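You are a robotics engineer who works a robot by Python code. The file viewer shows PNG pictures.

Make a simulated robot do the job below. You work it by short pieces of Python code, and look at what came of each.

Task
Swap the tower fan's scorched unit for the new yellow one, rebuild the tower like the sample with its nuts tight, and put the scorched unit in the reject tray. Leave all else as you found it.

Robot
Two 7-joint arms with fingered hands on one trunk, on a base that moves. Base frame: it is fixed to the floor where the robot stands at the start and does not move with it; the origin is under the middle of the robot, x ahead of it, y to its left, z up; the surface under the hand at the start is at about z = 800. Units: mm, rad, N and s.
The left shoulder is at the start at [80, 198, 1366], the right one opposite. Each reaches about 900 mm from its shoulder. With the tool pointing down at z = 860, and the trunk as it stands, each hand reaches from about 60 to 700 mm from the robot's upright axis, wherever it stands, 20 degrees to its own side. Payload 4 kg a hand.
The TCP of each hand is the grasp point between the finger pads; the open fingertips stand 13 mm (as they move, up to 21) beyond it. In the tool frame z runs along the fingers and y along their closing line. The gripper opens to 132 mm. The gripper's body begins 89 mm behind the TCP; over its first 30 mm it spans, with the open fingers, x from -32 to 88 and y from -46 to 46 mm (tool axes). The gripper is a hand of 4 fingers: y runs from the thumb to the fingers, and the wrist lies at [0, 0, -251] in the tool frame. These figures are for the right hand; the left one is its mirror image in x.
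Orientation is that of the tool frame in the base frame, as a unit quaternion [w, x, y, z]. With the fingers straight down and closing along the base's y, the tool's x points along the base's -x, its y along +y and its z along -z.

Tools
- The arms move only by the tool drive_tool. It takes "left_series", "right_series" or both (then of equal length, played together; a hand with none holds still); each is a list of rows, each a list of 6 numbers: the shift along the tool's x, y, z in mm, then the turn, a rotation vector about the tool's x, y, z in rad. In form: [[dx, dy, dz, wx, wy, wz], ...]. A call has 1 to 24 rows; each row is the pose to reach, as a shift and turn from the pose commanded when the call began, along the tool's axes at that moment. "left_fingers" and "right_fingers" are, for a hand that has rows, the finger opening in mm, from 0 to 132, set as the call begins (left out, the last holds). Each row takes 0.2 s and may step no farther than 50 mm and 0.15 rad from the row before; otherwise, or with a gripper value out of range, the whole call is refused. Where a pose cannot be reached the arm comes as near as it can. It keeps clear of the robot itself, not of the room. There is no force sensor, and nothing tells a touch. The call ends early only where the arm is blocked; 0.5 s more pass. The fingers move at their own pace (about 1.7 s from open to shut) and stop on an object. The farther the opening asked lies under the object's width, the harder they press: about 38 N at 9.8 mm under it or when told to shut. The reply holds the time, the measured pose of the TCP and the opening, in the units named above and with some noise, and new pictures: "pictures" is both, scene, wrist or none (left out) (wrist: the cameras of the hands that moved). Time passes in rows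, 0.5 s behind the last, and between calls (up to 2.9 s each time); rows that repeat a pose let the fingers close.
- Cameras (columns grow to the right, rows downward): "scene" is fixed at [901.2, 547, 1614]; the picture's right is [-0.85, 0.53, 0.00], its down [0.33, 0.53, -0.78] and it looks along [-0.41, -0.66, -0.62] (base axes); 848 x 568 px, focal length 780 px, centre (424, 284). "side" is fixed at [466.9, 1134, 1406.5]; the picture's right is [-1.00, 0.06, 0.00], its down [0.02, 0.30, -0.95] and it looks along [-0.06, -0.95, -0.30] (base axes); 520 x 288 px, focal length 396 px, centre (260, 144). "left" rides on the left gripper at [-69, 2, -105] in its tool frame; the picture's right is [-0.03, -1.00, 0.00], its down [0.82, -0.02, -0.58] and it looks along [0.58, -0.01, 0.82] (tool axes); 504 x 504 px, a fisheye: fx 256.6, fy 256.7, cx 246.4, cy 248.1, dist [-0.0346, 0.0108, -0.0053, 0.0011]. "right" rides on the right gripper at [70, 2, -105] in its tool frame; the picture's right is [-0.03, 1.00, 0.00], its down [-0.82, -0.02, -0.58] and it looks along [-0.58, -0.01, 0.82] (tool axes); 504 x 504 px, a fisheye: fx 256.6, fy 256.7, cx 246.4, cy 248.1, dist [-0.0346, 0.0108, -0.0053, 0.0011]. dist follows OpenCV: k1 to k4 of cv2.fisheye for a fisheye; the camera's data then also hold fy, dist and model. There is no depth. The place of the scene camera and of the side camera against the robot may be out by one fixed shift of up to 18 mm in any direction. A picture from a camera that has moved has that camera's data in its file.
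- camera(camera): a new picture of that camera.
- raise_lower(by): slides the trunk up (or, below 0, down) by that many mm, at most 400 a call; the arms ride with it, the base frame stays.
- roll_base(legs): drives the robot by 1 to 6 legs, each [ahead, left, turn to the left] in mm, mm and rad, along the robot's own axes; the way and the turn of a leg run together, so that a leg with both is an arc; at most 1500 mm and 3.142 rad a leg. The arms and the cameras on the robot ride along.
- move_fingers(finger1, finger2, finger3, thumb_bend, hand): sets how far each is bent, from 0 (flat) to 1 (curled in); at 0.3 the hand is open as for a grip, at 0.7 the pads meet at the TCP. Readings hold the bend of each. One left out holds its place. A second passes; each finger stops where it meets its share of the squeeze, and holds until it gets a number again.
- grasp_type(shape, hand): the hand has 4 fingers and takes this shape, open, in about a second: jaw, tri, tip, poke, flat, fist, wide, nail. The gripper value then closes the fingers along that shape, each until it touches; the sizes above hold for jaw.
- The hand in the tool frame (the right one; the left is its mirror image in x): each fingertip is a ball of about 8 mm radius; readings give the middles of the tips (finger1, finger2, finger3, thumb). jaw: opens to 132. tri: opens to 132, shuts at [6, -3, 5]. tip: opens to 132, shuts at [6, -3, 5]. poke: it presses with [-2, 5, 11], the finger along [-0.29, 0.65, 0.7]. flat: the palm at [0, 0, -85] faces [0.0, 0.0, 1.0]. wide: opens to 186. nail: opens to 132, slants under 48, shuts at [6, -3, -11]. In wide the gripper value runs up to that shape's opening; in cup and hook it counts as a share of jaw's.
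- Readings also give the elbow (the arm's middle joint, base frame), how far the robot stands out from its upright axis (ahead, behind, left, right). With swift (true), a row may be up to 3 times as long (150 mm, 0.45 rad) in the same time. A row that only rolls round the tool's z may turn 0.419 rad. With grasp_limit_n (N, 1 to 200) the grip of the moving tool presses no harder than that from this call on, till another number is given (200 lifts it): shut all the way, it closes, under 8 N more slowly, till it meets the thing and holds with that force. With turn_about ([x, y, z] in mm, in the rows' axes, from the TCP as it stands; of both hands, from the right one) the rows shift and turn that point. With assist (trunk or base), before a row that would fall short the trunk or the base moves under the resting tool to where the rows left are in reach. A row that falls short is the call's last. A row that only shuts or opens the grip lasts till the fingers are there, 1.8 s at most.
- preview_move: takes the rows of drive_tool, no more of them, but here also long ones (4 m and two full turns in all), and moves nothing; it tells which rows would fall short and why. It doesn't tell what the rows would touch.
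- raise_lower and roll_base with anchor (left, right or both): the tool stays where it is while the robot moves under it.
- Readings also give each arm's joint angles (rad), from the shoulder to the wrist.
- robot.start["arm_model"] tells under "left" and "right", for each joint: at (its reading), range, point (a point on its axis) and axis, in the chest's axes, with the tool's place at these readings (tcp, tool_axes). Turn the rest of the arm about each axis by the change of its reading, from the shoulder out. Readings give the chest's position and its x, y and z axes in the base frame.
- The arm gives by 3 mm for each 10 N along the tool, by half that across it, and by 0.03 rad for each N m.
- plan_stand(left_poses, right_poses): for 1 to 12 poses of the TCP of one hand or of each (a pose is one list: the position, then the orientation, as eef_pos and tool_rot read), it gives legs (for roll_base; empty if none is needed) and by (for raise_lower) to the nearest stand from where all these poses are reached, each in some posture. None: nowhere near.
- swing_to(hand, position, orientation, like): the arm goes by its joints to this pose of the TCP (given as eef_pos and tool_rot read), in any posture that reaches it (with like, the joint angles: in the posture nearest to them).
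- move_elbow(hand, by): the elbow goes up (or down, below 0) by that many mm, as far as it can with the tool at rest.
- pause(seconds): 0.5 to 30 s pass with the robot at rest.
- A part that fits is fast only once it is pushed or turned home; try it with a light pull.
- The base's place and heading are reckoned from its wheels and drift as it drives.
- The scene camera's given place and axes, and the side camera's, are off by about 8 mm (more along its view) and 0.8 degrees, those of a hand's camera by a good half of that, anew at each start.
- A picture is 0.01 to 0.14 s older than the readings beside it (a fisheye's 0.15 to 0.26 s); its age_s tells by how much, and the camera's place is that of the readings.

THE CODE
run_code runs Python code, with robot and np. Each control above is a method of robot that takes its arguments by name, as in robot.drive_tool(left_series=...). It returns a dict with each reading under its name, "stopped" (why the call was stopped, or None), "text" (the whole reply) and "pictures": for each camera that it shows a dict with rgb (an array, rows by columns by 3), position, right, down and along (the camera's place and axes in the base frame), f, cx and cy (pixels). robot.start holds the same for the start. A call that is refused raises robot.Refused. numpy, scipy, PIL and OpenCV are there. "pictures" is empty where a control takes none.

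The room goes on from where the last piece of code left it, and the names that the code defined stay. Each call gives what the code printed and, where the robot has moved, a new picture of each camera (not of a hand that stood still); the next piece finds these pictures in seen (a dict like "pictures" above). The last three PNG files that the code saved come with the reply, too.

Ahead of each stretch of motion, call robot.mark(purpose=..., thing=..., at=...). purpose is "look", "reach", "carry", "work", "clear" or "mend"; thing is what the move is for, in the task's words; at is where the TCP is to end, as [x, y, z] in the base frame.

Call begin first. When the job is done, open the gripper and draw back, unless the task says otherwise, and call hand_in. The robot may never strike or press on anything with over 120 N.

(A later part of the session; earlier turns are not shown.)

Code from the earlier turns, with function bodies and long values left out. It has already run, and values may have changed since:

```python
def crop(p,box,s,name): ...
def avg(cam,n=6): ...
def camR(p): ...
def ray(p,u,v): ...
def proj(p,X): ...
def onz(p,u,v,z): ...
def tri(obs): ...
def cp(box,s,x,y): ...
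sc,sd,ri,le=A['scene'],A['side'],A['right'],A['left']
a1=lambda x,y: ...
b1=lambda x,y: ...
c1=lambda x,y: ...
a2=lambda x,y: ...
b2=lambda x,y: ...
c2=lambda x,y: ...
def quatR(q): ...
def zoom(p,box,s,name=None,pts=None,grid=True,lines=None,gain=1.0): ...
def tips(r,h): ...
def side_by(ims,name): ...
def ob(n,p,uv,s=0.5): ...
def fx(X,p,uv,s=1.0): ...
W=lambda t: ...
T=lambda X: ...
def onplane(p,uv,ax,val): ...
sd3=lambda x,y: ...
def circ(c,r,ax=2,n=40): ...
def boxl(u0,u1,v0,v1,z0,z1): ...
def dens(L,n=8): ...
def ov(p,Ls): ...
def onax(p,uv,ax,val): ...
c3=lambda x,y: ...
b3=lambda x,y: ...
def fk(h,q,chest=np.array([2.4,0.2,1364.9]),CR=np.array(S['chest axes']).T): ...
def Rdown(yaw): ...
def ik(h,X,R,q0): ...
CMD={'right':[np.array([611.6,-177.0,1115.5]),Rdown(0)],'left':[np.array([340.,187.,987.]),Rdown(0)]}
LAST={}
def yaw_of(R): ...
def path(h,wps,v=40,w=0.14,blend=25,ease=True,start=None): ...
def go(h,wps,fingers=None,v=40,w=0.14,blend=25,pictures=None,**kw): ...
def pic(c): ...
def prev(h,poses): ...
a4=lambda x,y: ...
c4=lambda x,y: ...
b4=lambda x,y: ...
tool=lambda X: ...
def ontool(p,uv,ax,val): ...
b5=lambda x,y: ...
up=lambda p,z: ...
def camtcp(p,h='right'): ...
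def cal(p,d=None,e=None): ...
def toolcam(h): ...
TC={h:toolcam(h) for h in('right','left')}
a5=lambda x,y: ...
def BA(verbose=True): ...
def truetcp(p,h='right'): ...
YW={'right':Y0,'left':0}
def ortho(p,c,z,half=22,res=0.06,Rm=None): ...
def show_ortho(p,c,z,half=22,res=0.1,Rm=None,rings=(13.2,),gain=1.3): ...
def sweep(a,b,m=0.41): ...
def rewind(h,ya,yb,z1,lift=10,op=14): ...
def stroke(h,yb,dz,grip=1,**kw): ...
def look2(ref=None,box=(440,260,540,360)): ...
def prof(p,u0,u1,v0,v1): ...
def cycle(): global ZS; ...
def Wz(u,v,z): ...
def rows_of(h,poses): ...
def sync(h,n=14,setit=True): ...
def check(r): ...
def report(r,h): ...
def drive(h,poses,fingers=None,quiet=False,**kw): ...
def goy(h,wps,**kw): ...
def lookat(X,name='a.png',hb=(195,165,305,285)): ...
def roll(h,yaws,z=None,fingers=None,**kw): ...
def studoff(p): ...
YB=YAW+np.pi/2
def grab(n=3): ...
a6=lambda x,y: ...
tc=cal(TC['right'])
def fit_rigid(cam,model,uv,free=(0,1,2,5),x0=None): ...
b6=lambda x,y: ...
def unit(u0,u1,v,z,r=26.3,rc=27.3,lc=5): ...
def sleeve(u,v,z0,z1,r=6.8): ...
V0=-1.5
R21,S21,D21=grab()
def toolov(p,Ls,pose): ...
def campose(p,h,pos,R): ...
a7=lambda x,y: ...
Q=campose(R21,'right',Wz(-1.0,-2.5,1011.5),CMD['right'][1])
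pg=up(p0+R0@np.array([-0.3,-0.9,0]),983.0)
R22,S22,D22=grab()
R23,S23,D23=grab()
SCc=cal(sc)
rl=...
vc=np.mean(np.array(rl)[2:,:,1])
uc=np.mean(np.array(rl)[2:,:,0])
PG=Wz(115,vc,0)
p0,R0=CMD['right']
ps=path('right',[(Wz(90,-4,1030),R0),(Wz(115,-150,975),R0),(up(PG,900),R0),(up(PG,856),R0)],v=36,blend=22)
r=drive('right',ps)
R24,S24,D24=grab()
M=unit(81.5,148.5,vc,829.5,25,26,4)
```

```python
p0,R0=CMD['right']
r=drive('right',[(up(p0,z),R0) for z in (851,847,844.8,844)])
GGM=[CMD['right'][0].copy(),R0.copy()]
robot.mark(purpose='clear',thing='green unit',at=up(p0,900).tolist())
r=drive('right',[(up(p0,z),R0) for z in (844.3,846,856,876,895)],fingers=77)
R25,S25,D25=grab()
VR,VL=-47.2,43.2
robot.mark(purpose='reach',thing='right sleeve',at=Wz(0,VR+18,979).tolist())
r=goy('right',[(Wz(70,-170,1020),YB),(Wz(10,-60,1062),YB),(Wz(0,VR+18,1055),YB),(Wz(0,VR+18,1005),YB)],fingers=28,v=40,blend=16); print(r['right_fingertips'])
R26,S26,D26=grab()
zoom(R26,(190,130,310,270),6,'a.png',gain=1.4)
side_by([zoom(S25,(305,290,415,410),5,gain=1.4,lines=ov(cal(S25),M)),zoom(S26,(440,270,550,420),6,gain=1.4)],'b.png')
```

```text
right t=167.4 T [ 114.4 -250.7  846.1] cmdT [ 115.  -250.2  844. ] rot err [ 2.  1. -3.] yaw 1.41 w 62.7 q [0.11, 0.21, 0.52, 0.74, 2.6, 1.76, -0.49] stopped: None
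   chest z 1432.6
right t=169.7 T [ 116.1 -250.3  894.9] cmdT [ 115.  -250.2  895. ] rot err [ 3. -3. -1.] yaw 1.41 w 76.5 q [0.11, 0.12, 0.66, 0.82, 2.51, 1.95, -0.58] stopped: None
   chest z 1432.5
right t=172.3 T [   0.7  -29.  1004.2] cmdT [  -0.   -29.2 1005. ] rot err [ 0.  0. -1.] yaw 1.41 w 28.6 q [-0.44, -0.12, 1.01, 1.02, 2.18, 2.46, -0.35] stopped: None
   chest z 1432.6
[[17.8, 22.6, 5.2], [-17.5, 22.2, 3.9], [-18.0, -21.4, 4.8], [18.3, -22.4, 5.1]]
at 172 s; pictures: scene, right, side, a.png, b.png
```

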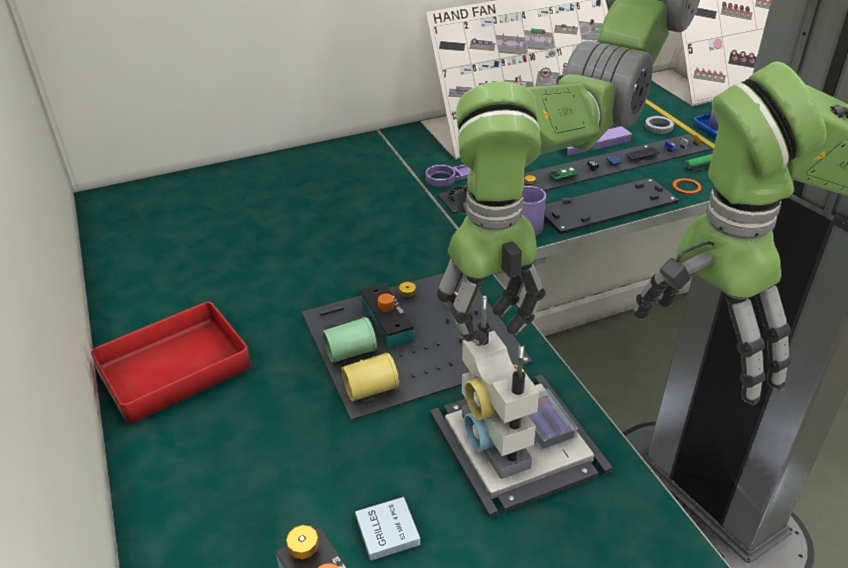

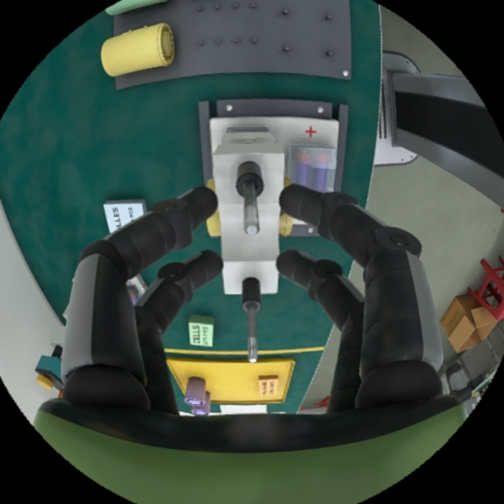

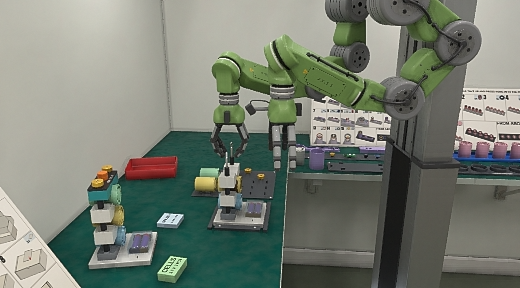

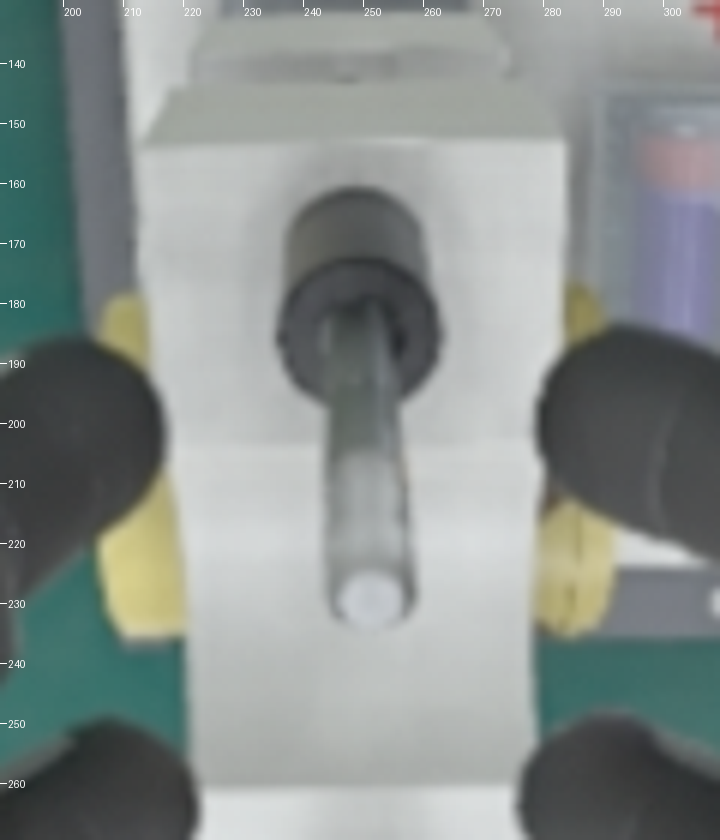

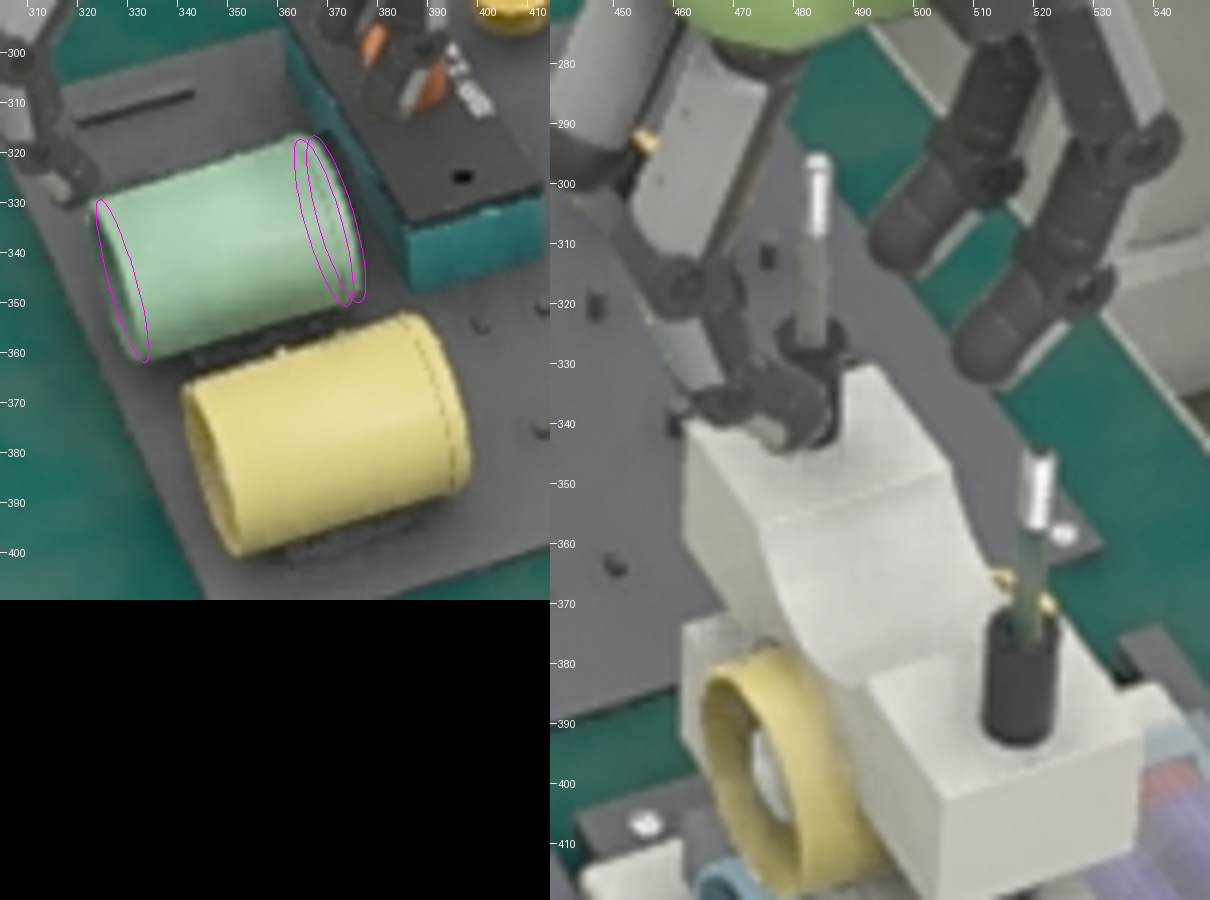

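```python
s=onz(tc,249.3,184.8,23.5); print(s,np.linalg.norm(onz(tc,235.6,184.8,23.5)-onz(tc,263,184.8,23.5)),onz(tc,251.2,229.2,-22.8))
p0,R0=CMD['right']; pg=up(p0+R0@np.array([s[0]-18,s[1],0]),977.5); print(T(pg))
r=go('right',[(pg,R0)],v=12)
R27=avg('right',2);R27['cam']='right'
r=drive('right',[(pg,R0)]*2,fingers=6,grasp_limit_n=14); print(r['right_fingertips'])
R28=avg('right',2);R28['cam']='right'
GS=[pg.copy(),R0.copy()]
side_by([zoom(q,(195,165,305,285),6,gain=1.8) for q in (R27,R28)],'a.png')
```

```text
[18.8  1.  23.5] 14.407814766534695 [ 18.7   1.  -22.8]
[ -1.  -30.  977.5]
right t=173.5 T [ -1.7 -29.1 976.9] cmdT [ -1.  -30.  977.5] rot err [ 0.  0. -3.] yaw 1.41 w 28.6 q [-0.44, -0.11, 0.92, 1.06, 2.26, 2.37, -0.28] stopped: None
   chest z 1433.7
right t=175.0 T [ -1.9 -30.4 976.6] cmdT [ -1.  -30.  977.5] rot err [ 0.  0. -1.] yaw 1.41 w 9.6 q [-0.44, -0.11, 0.92, 1.06, 2.26, 2.37, -0.28] stopped: None
   chest z 1433.7
[[18.6, 12.8, 4.8], [-18.2, 6.7, 2.4], [-17.7, -5.6, 2.1], [18.6, -12.1, 5.1]]
at 175 s; pictures: scene, right, side, a.png
```

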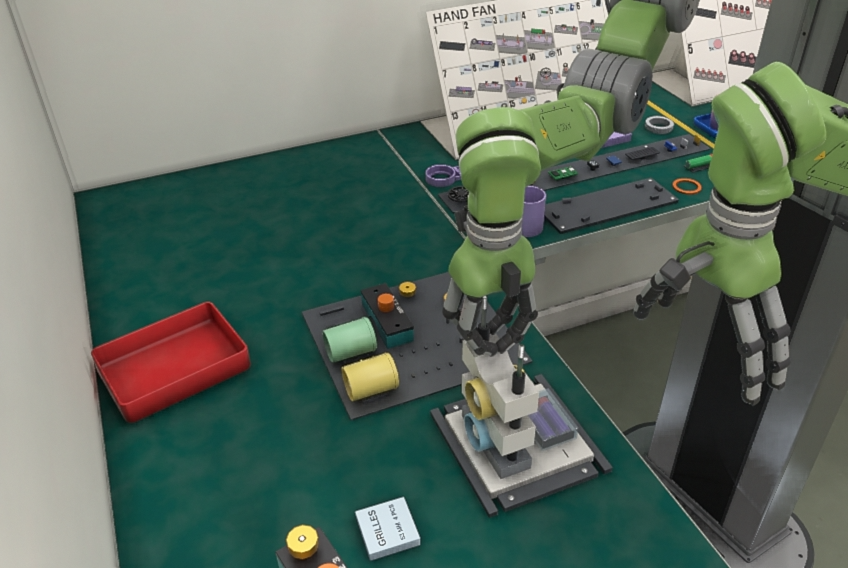

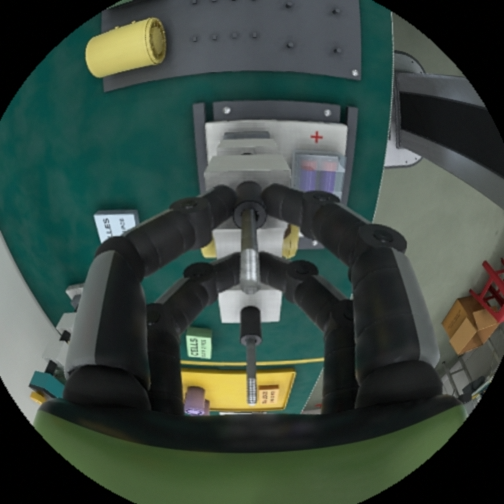

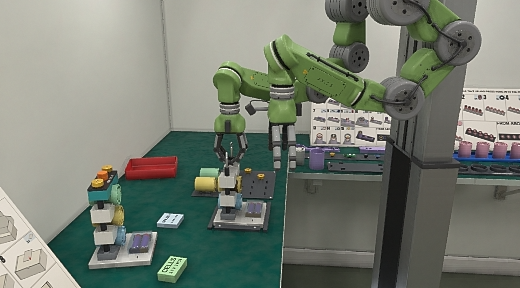

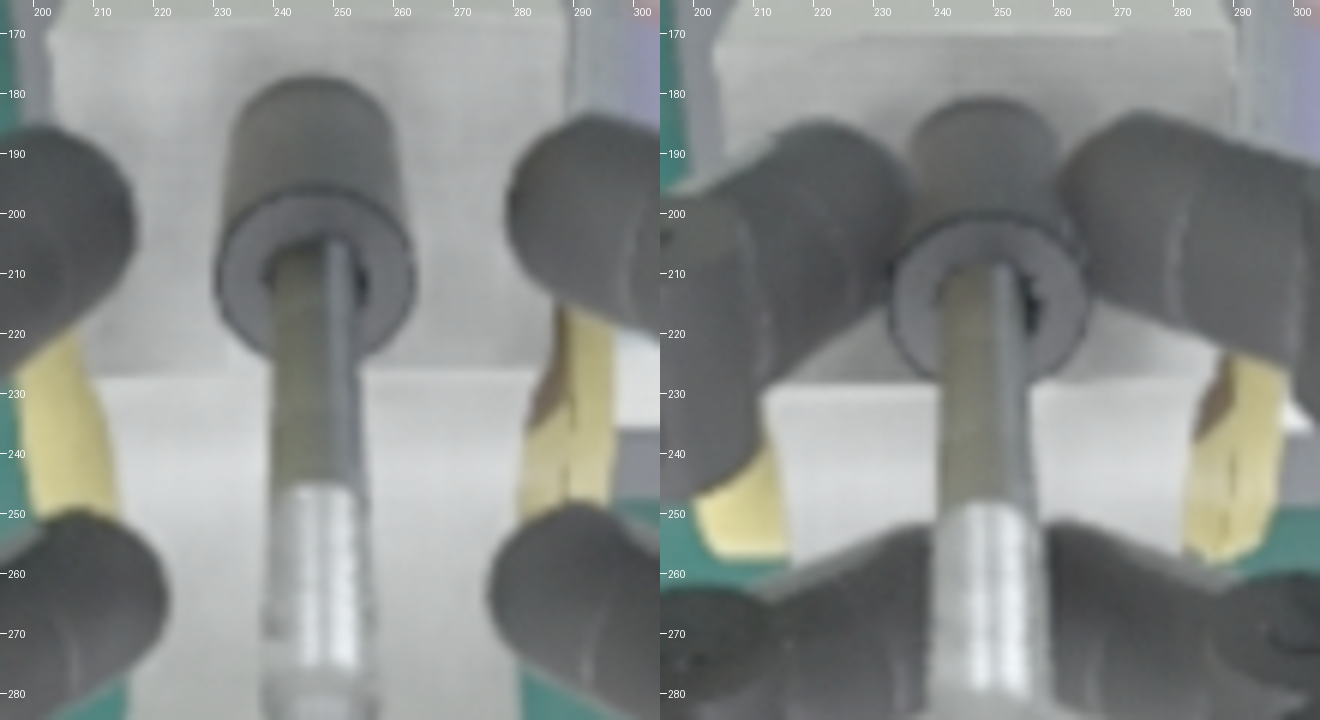

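```python
PS1=Wz(28,-190,0)
robot.mark(purpose='carry',thing='right sleeve',at=Wz(28,-172,826).tolist())
p0,R0=CMD['right']
r=drive('right',[(p0+[0,0,d],R0) for d in (2,6,11,14)]); print(r['right_fingertips'])
R29,S29,D29=grab()
side_by([zoom(R29,(195,155,305,275),6,gain=1.8),zoom(S29,(450,290,550,420),5.5,gain=1.5)],'a.png')
```

```text
right t=176.1 T [ -0.8 -30.6 990.4] cmdT [ -1.  -30.  991.5] rot err [ 1. -2. -1.] yaw 1.41 w 9.4 q [-0.44, -0.12, 0.97, 1.05, 2.22, 2.42, -0.32] stopped: None
   chest z 1433.7
[[18.5, 12.9, 5.3], [-17.7, 6.6, 1.7], [-17.2, -4.9, 2.0], [18.6, -12.1, 5.1]]
at 176 s; pictures: scene, right, side, a.png
```

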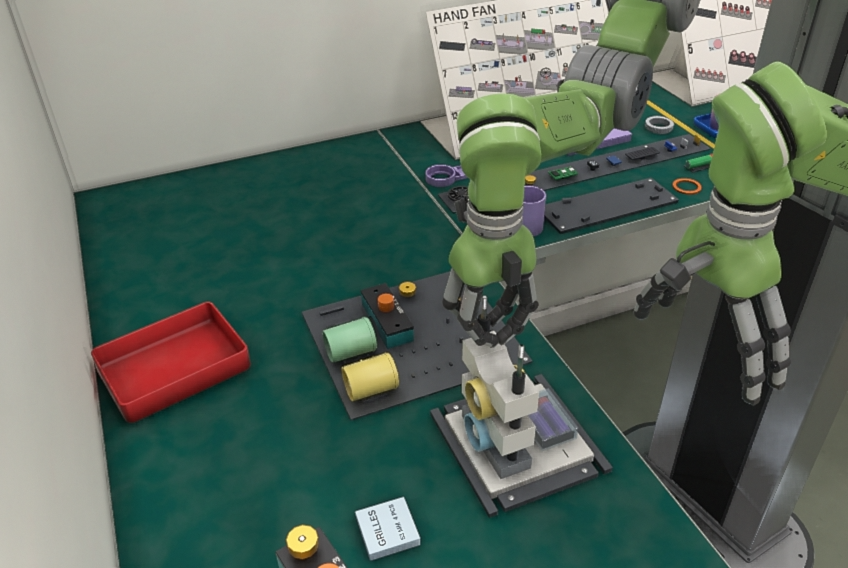

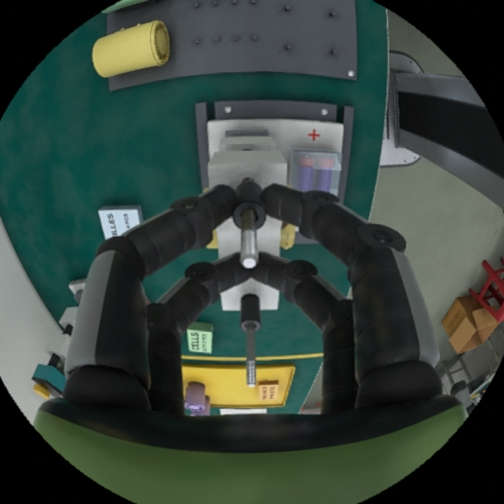

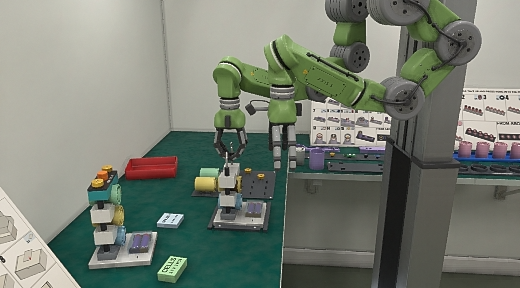

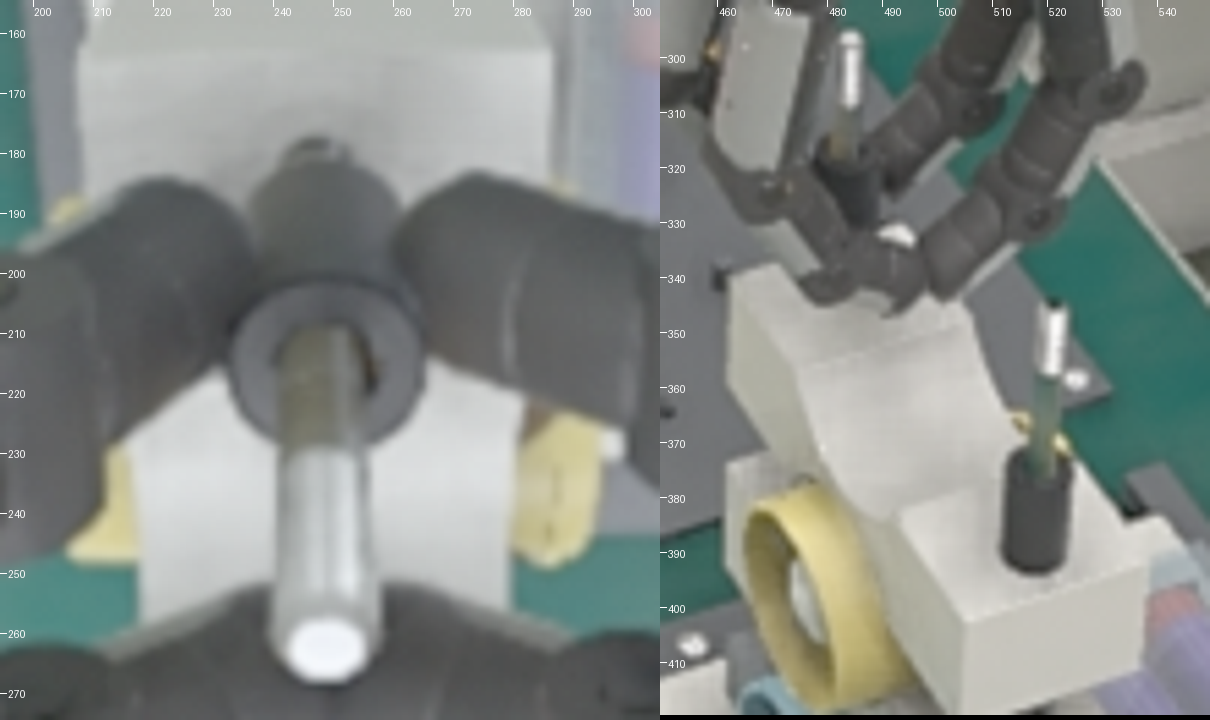

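```python
p0,R0=CMD['right']
ps=[(up(p0,z),R0) for z in (997,1010,1025,1038,1049,1060)]
H1=Wz(28,-190+17,0)
ps+=path('right',[(up(p0,1075),R0),(Wz(20,-135,1050),R0),(up(H1,930),R0),(up(H1,833),R0)],v=34,blend=14,start=ps[-1]); print(len(ps))
r=drive('right',ps); print(r['right_fingertips'])
R30,S30,D30=grab()
c=proj(cal(S30),up(PS1,820)).astype(int)
side_by([zoom(R30,(195,155,305,275),6,gain=1.8),zoom(S30,(c[0]-35,c[1]-40,c[0]+35,c[1]+32),10,gain=1.8)],'a.png')
```

```text
18
right t=180.2 T [  29.2 -175.2  832.9] cmdT [  28. -173.  833.] rot err [-1.  2. -1.] yaw 1.41 w 8.2 q [-0.09, -0.14, 0.7, 0.94, 2.57, 1.81, -0.32] stopped: None
   chest z 1432.3
[[18.5, 12.9, 5.3], [-17.6, 7.1, 3.2], [-18.1, -4.1, 3.7], [17.9, -10.9, 5.5]]
at 180 s; pictures: scene, right, side, a.png
```

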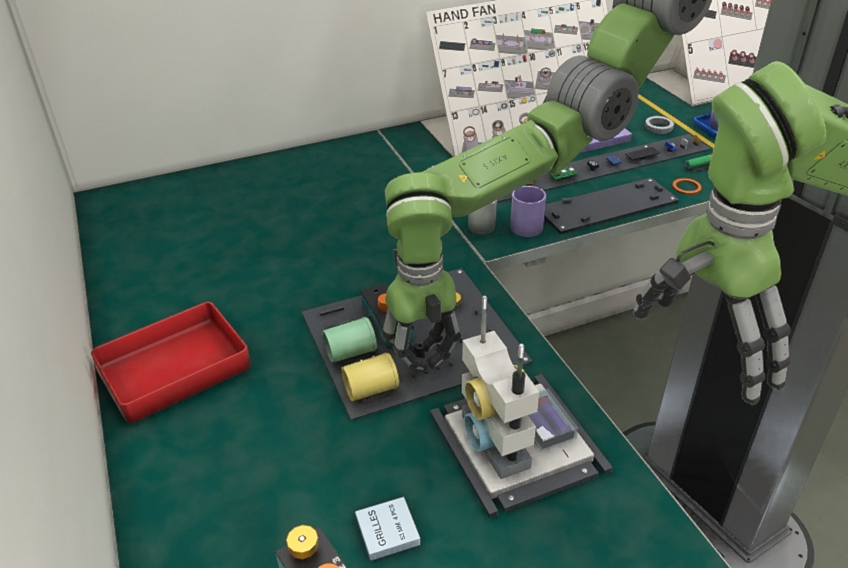

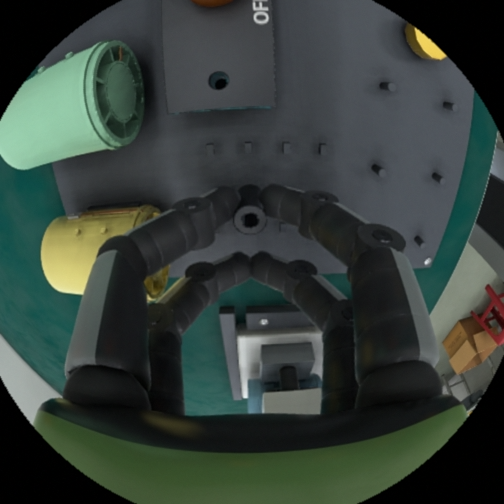

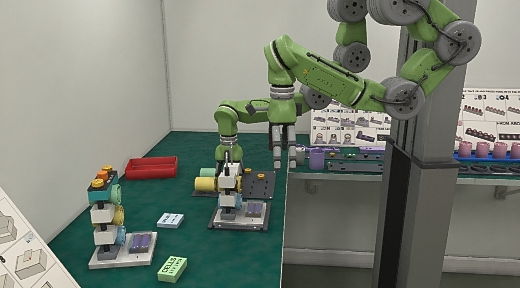

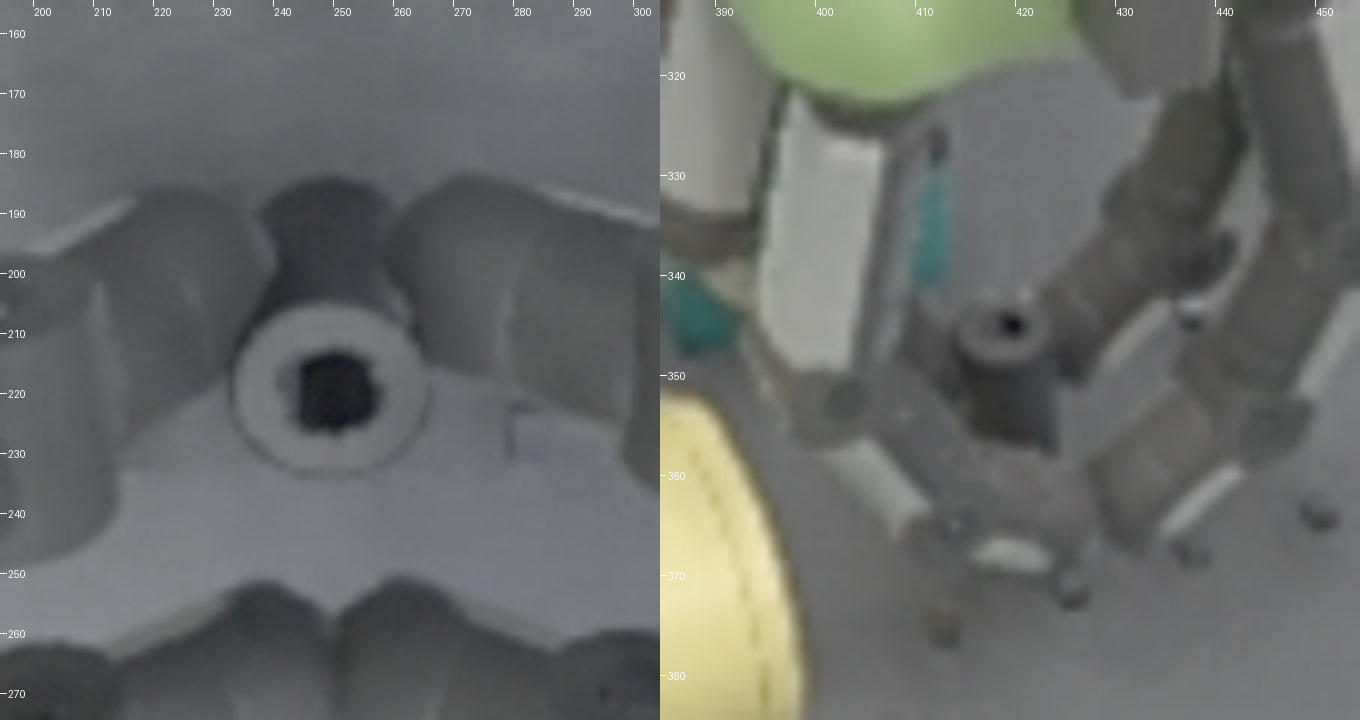

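```python
p0,R0=CMD['right']
r=drive('right',[(up(p0,z),R0) for z in (829.5,827,825.3,824.6)])
R31=avg('right',2);R31['cam']='right'
robot.mark(purpose='clear',thing='right sleeve',at=up(p0,862).tolist())
r=drive('right',[(up(p0,z),R0) for z in (824.6,826,834,848,862)],fingers=28)
R32,S32,D32=grab()
side_by([zoom(R31,(215,155,285,275),5,gain=1.8),zoom(R32,(215,140,285,260),5,gain=1.8),zoom(S32,(c[0]-35,c[1]-40,c[0]+35,c[1]+32),9,gain=1.8)],'a.png')
```

```text
right t=181.3 T [  27.2 -173.5  825. ] cmdT [  28.  -173.   824.6] rot err [ 0.  0. -1.] yaw 1.41 w 7.9 q [-0.1, -0.13, 0.68, 0.93, 2.59, 1.78, -0.3] stopped: None
   chest z 1432.2
right t=184.0 T [  29.4 -172.5  861. ] cmdT [  28. -173.  862.] rot err [-2. -1. -1.] yaw 1.41 w 28.0 q [-0.1, -0.18, 0.78, 0.98, 2.53, 1.91, -0.36] stopped: None
   chest z 1432.2
at 184 s; pictures: scene, right, side, a.png
```

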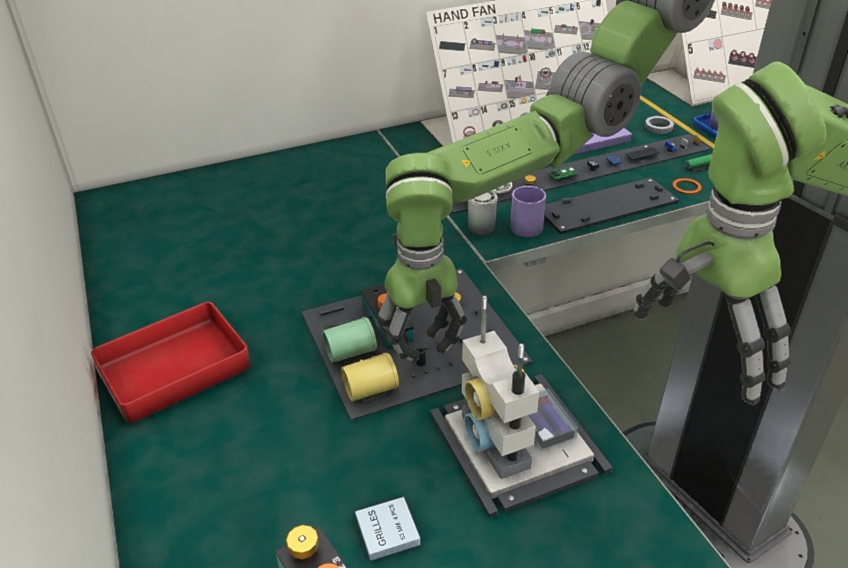

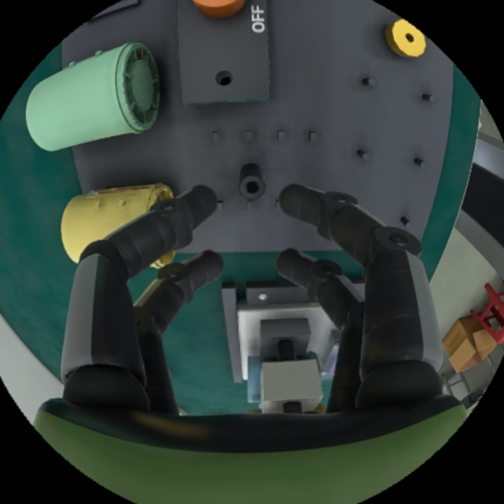

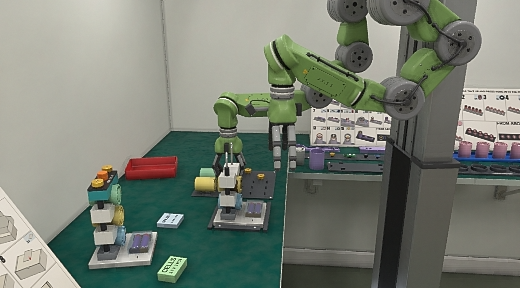

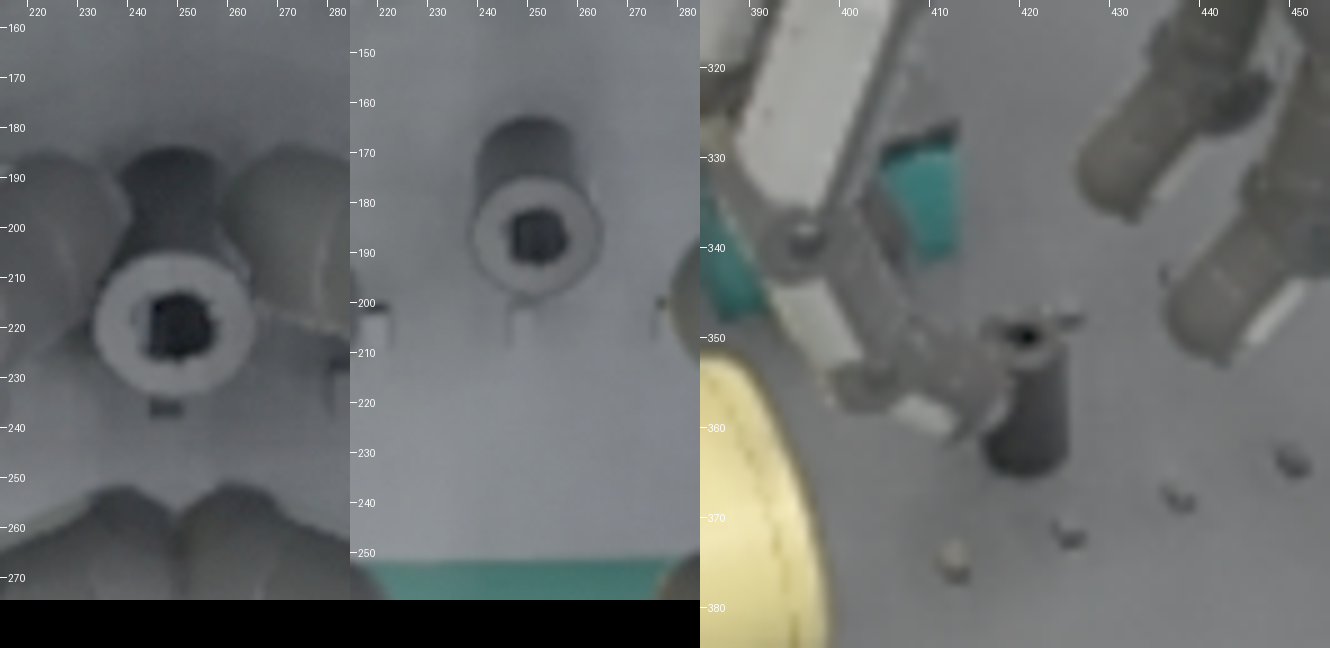

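```python
Q=campose(R32,'right',Wz(28.5,-173,861.5),CMD['right'][1]); SL1=onz(Q,252.2,186.8,830); print(T(SL1),T(onz(cal(S32),420.8,349.8,830)))
robot.mark(purpose='reach',thing='left sleeve',at=Wz(0,VL+18,977).tolist())
r=goy('right',[(Wz(25,-150,1020),YB),(Wz(5,-70,1068),YB),(Wz(-0.5,VL+18,1062),YB),(Wz(-0.5,VL+18,1000),YB)],v=42,blend=20); print(r['right_fingertips'])
R33=avg('right',3);R33['cam']='right'
zoom(R33,(210,150,290,260),8,'a.png',gain=1.6)
```

```text
[  25.8 -187.5  830. ] [  27.8 -186.8  830. ]
right t=187.0 T [ -0.5  61.3 999.4] cmdT [  -0.5   61.2 1000. ] rot err [-3.  0. -1.] yaw 1.41 w 28.3 q [-0.6, 0.14, 0.85, 0.84, 2.28, 2.33, -0.1] stopped: None
   chest z 1434.1
[[18.2, 22.2, 4.8], [-18.5, 21.9, 5.3], [-17.8, -21.3, 4.5], [18.3, -21.8, 5.6]]
at 187 s; pictures: scene, right, side, a.png
```

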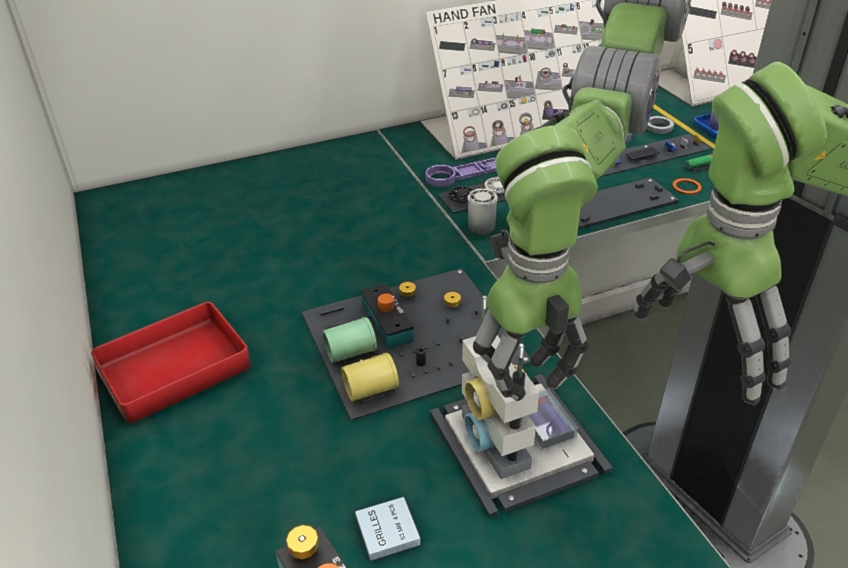

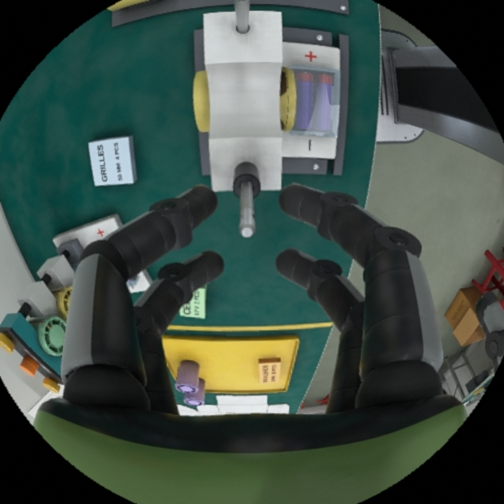

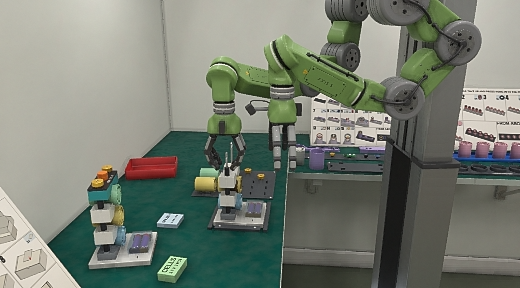

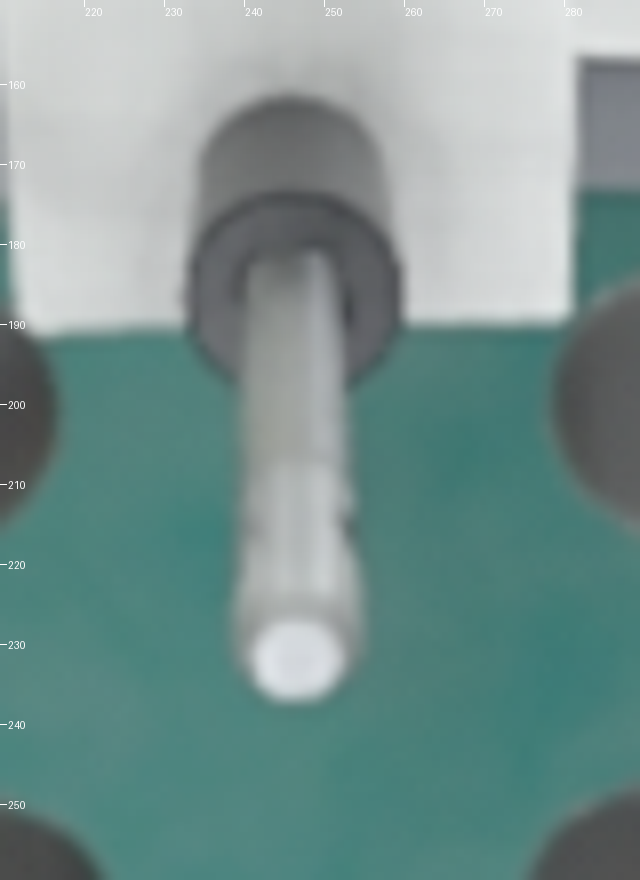

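```python
s=onz(tc,246.4,186.2,18.7); t=onz(tc,246.6,231.8,-27.6); print(s,t)
p0,R0=CMD['right']; m=(s+t)/2; pg=up(p0+R0@np.array([m[0]-18.3,m[1],0]),977.5); print(T(pg))
r=go('right',[(pg,R0)],v=12)
r=drive('right',[(pg,R0)]*2,fingers=7.5,grasp_limit_n=10); print(r['right_fingertips'])
R34=avg('right',2);R34['cam']='right'
GS2=[pg.copy(),R0.copy()]
H2=Wz(-16,-190+18,0)
robot.mark(purpose='carry',thing='left sleeve',at=up(H2,826).tolist())
r=drive('right',[(up(pg,z),R0) for z in (980,987,998,1012,1026,1039,1050,1060,1066)]); print(r['right_fingertips'])
R35=avg('right',2);R35['cam']='right'
side_by([zoom(q,(195,145,305,285),6,gain=1.8) for q in (R34,R35)],'a.png')
```

```text
[19.8 -0.5 18.7] [ 20.5  -0.7 -27.6]
[  0.1  59.4 977.5]
right t=188.2 T [  0.7  60.6 977.8] cmdT [  0.1  59.4 977.5] rot err [ 0.  0. -1.] yaw 1.41 w 28.3 q [-0.59, 0.15, 0.78, 0.86, 2.33, 2.25, -0.05] stopped: None
   chest z 1434.0
right t=189.7 T [ -0.6  59.4 976.8] cmdT [  0.1  59.4 977.5] rot err [ 0.  0. -1.] yaw 1.41 w 10.2 q [-0.59, 0.15, 0.79, 0.86, 2.33, 2.25, -0.05] stopped: None
   chest z 1434.0
[[18.6, 12.0, 3.7], [-17.7, 5.6, 2.7], [-18.1, -6.2, 2.9], [18.1, -10.8, 3.7]]
right t=192.0 T [  -0.6   59.9 1065.4] cmdT [   0.1   59.4 1066. ] rot err [ 0.  0. -1.] yaw 1.41 w 7.3 q [-0.59, 0.13, 1.06, 0.77, 2.12, 2.55, -0.27] stopped: None
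   chest z 1434.0
[[18.2, 11.1, 5.0], [-18.0, 6.0, 3.0], [-18.3, -7.4, 3.5], [19.4, -10.6, 5.6]]
at 192 s; pictures: scene, right, side, a.png
```

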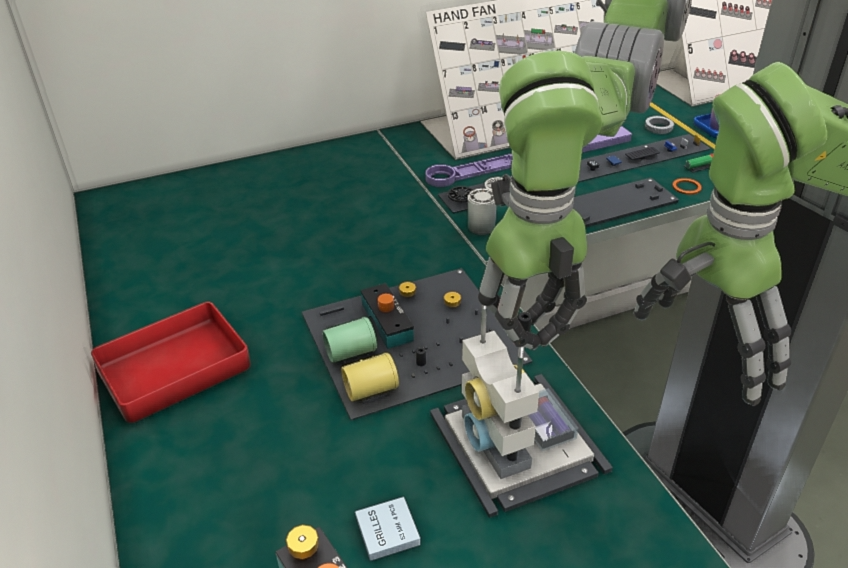

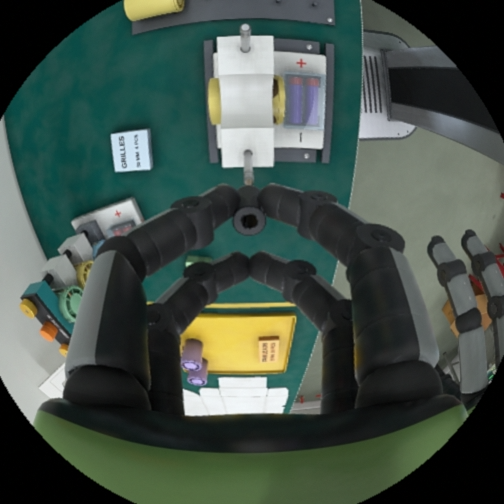

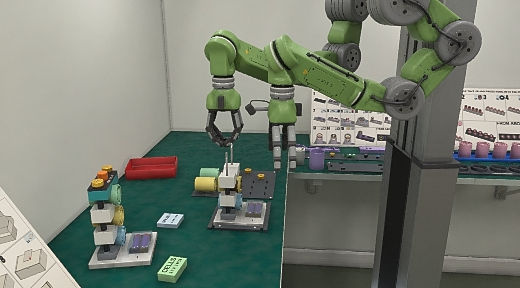

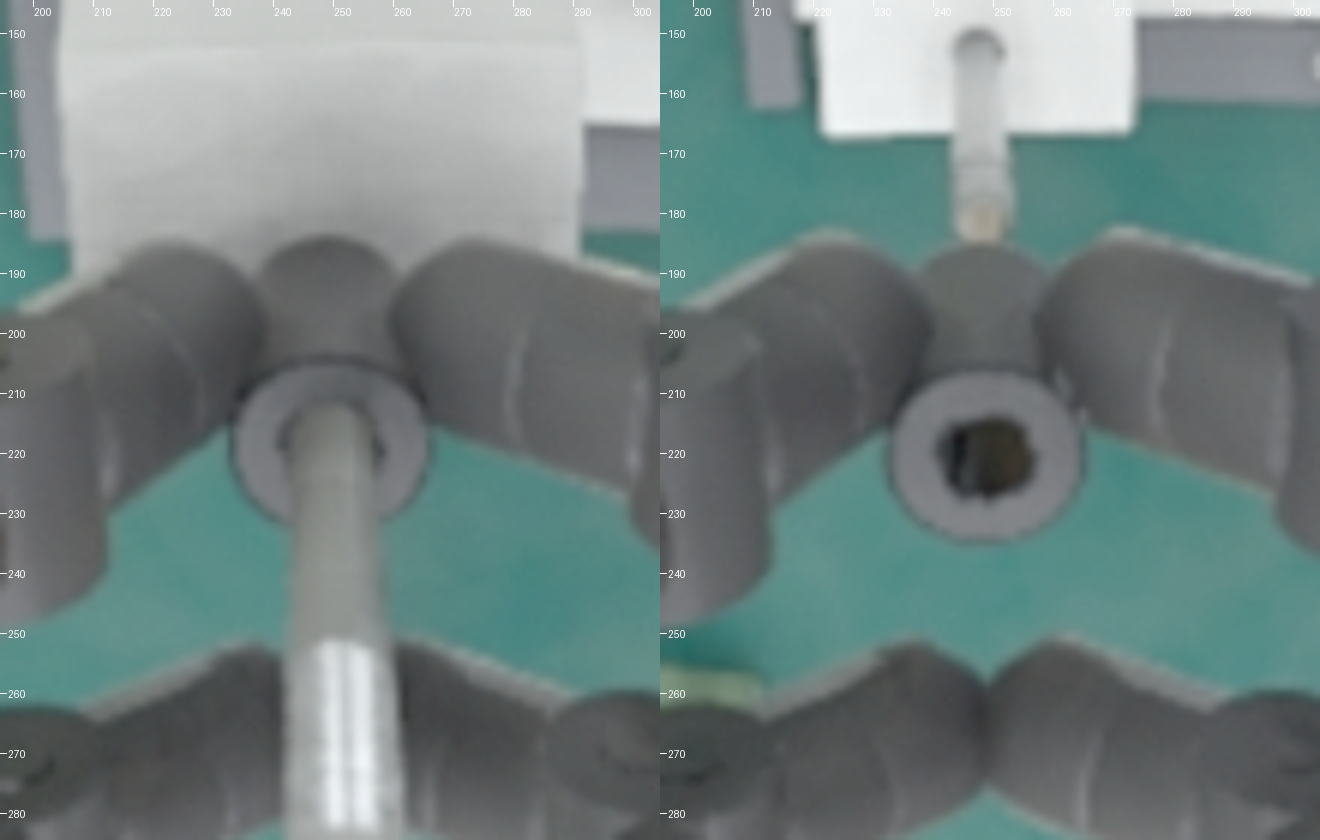

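```python
p0,R0=CMD['right']; H2=Wz(-16,-175,0)
ps=path('right',[(Wz(-3,-60,1075),R0),(Wz(-12,-150,1030),R0),(up(H2,930),R0),(up(H2,836),R0)],v=36,blend=20)
ps+=[(up(H2,z),R0) for z in (830,826.8,825,824.4)]
r=drive('right',ps); print(r['right_fingertips'])
R36=avg('right',2);R36['cam']='right'
zoom(R36,(195,145,305,285),5,'a.png',gain=1.8)
```

```text
right t=196.0 T [ -16.7 -175.4  825. ] cmdT [ -16.  -175.   824.4] rot err [ 0.  0. -1.] yaw 1.41 w 7.3 q [-0.12, -0.31, 0.76, 1.04, 2.58, 1.8, -0.28] stopped: None
   chest z 1432.5
[[18.2, 11.1, 5.0], [-18.6, 11.3, 5.2], [-17.7, -9.5, 4.7], [19.5, -11.7, 5.5]]
at 196 s; pictures: scene, right, side, a.png
```

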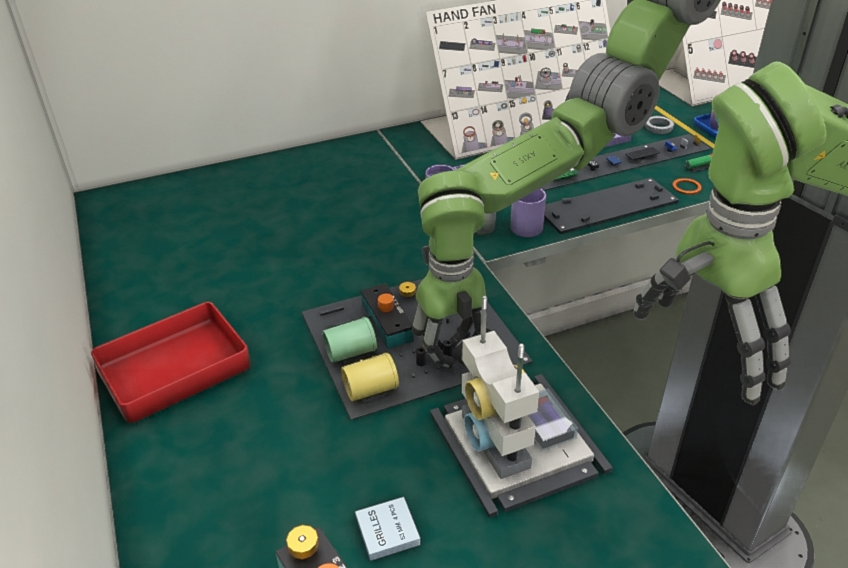

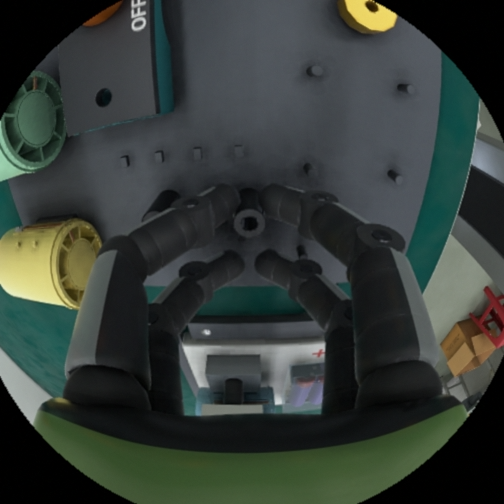

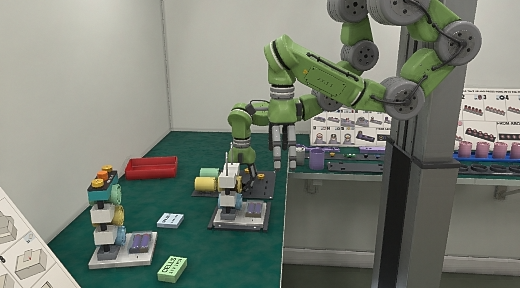

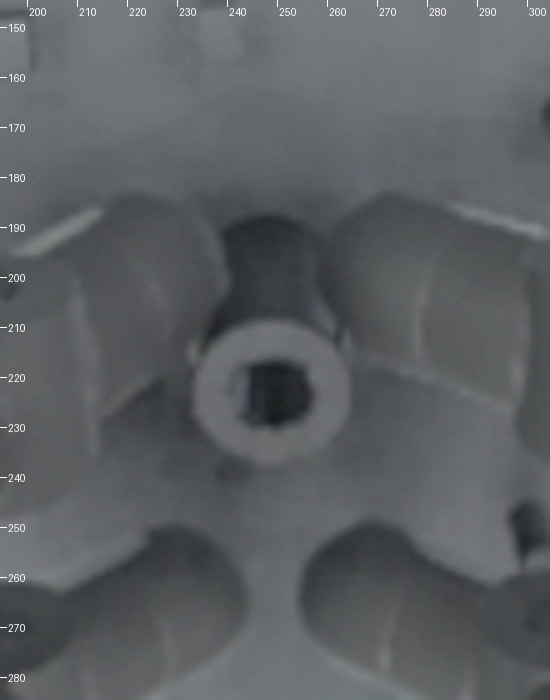

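```python
p0,R0=CMD['right']
robot.mark(purpose='clear',thing='left sleeve',at=up(p0,862).tolist())
r=drive('right',[(up(p0,z),R0) for z in (824.4,826,834,848,862)],fingers=22)
R37,S37,D37=grab()
def drive2(pl,pr,fl=None,fr=None,**kw):
    n=max(len(pl),len(pr)); pl=pl+[pl[-1]]*(n-len(pl)); pr=pr+[pr[-1]]*(n-len(pr))
    a=dict(left_series=rows_of('left',pl),right_series=rows_of('right',pr))
    t=robot.preview_move(**a)['text']
    if not t.startswith('every row is in reach'): print(t); raise RuntimeError('preview')
    if fl is not None:a['left_fingers']=fl
    if fr is not None:a['right_fingers']=fr
    r=robot.drive_tool(**a,**kw); LAST['r']=r
    for h,ps in(('left',pl),('right',pr)): CMD[h]=[np.asarray(ps[-1][0],float),ps[-1][1]]; report(r,h)
    if r['stopped'] or not check(r): print(r['text']); raise RuntimeError('stopped')
    return r
sync('left')
RB=Rdown(YB)
robot.mark(purpose='reach',thing='upper saddle',at=Wz(0,-2,945.5).tolist())
pl=path('left',[(Wz(-30,25,1065),Rdown(YB-0.1)),(Wz(0,-2,1055),RB),(Wz(0,-2,975),RB)],v=30,blend=16)
pr=path('right',[(Wz(0,-185,980),RB),(Wz(0,-185,1040),RB)],v=22)
r=drive2(pl,pr,fl=62,fr=88); YW['left']=YB
def grabL(n=3):
    out=[]
    for c in ('left','scene','side'):
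        p=avg(c,n); p['cam']=c; out.append(p)
    return out
L1,S38,D38=grabL()
QL=campose(L1,'left',*CMD['left'])
M=[circ([0,-2+s*45.2,1027.3],2) for s in(-1,1)]+boxl(-22,22,-2-57.7,-2+57.7,922,954)
zoom(L1,(170,80,330,380),3.3,'a.png',lines=ov(QL,M),gain=1.0)
side_by([zoom(R37,(195,140,305,260),5,gain=1.8),zoom(S37,(400,320,470,390),8,gain=1.8)],'b.png')
```

```text
right t=198.3 T [ -18.  -175.7  861.9] cmdT [ -16. -175.  862.] rot err [ 1. -2. -1.] yaw 1.41 w 22.1 q [-0.12, -0.38, 0.86, 1.11, 2.52, 1.93, -0.35] stopped: None
   chest z 1432.4
sync left 14 rms 0.24 T [-161.6  147.3 1057.9] yaw -0.000 tilt [-0.8  0.5  0. ] tips [[-17.9, 74.0, 5.1], [18.0, 74.0, 5.0], [18.0, -74.0, 4.8], [-18.0, -74.0, 4.9]]
left t=202.3 T [  1.   -0.8 974.9] cmdT [ -0.  -2. 975.] rot err [-2. -1. -0.] yaw 1.41 w 61.8 q [-0.43, -0.12, 0.96, 0.99, 2.29, 2.32, -0.58] stopped: None
   chest z 1432.8
right t=202.3 T [   0.2 -186.  1040.7] cmdT [  -0. -185. 1040.] rot err [ 2.  1. -4.] yaw 1.41 w 86.4 q [-0.08, -0.52, 1.41, 1.06, 2.11, 2.56, -0.78] stopped: None
   chest z 1432.8
at 202 s; pictures: scene, right, left, side, a.png, b.png
```

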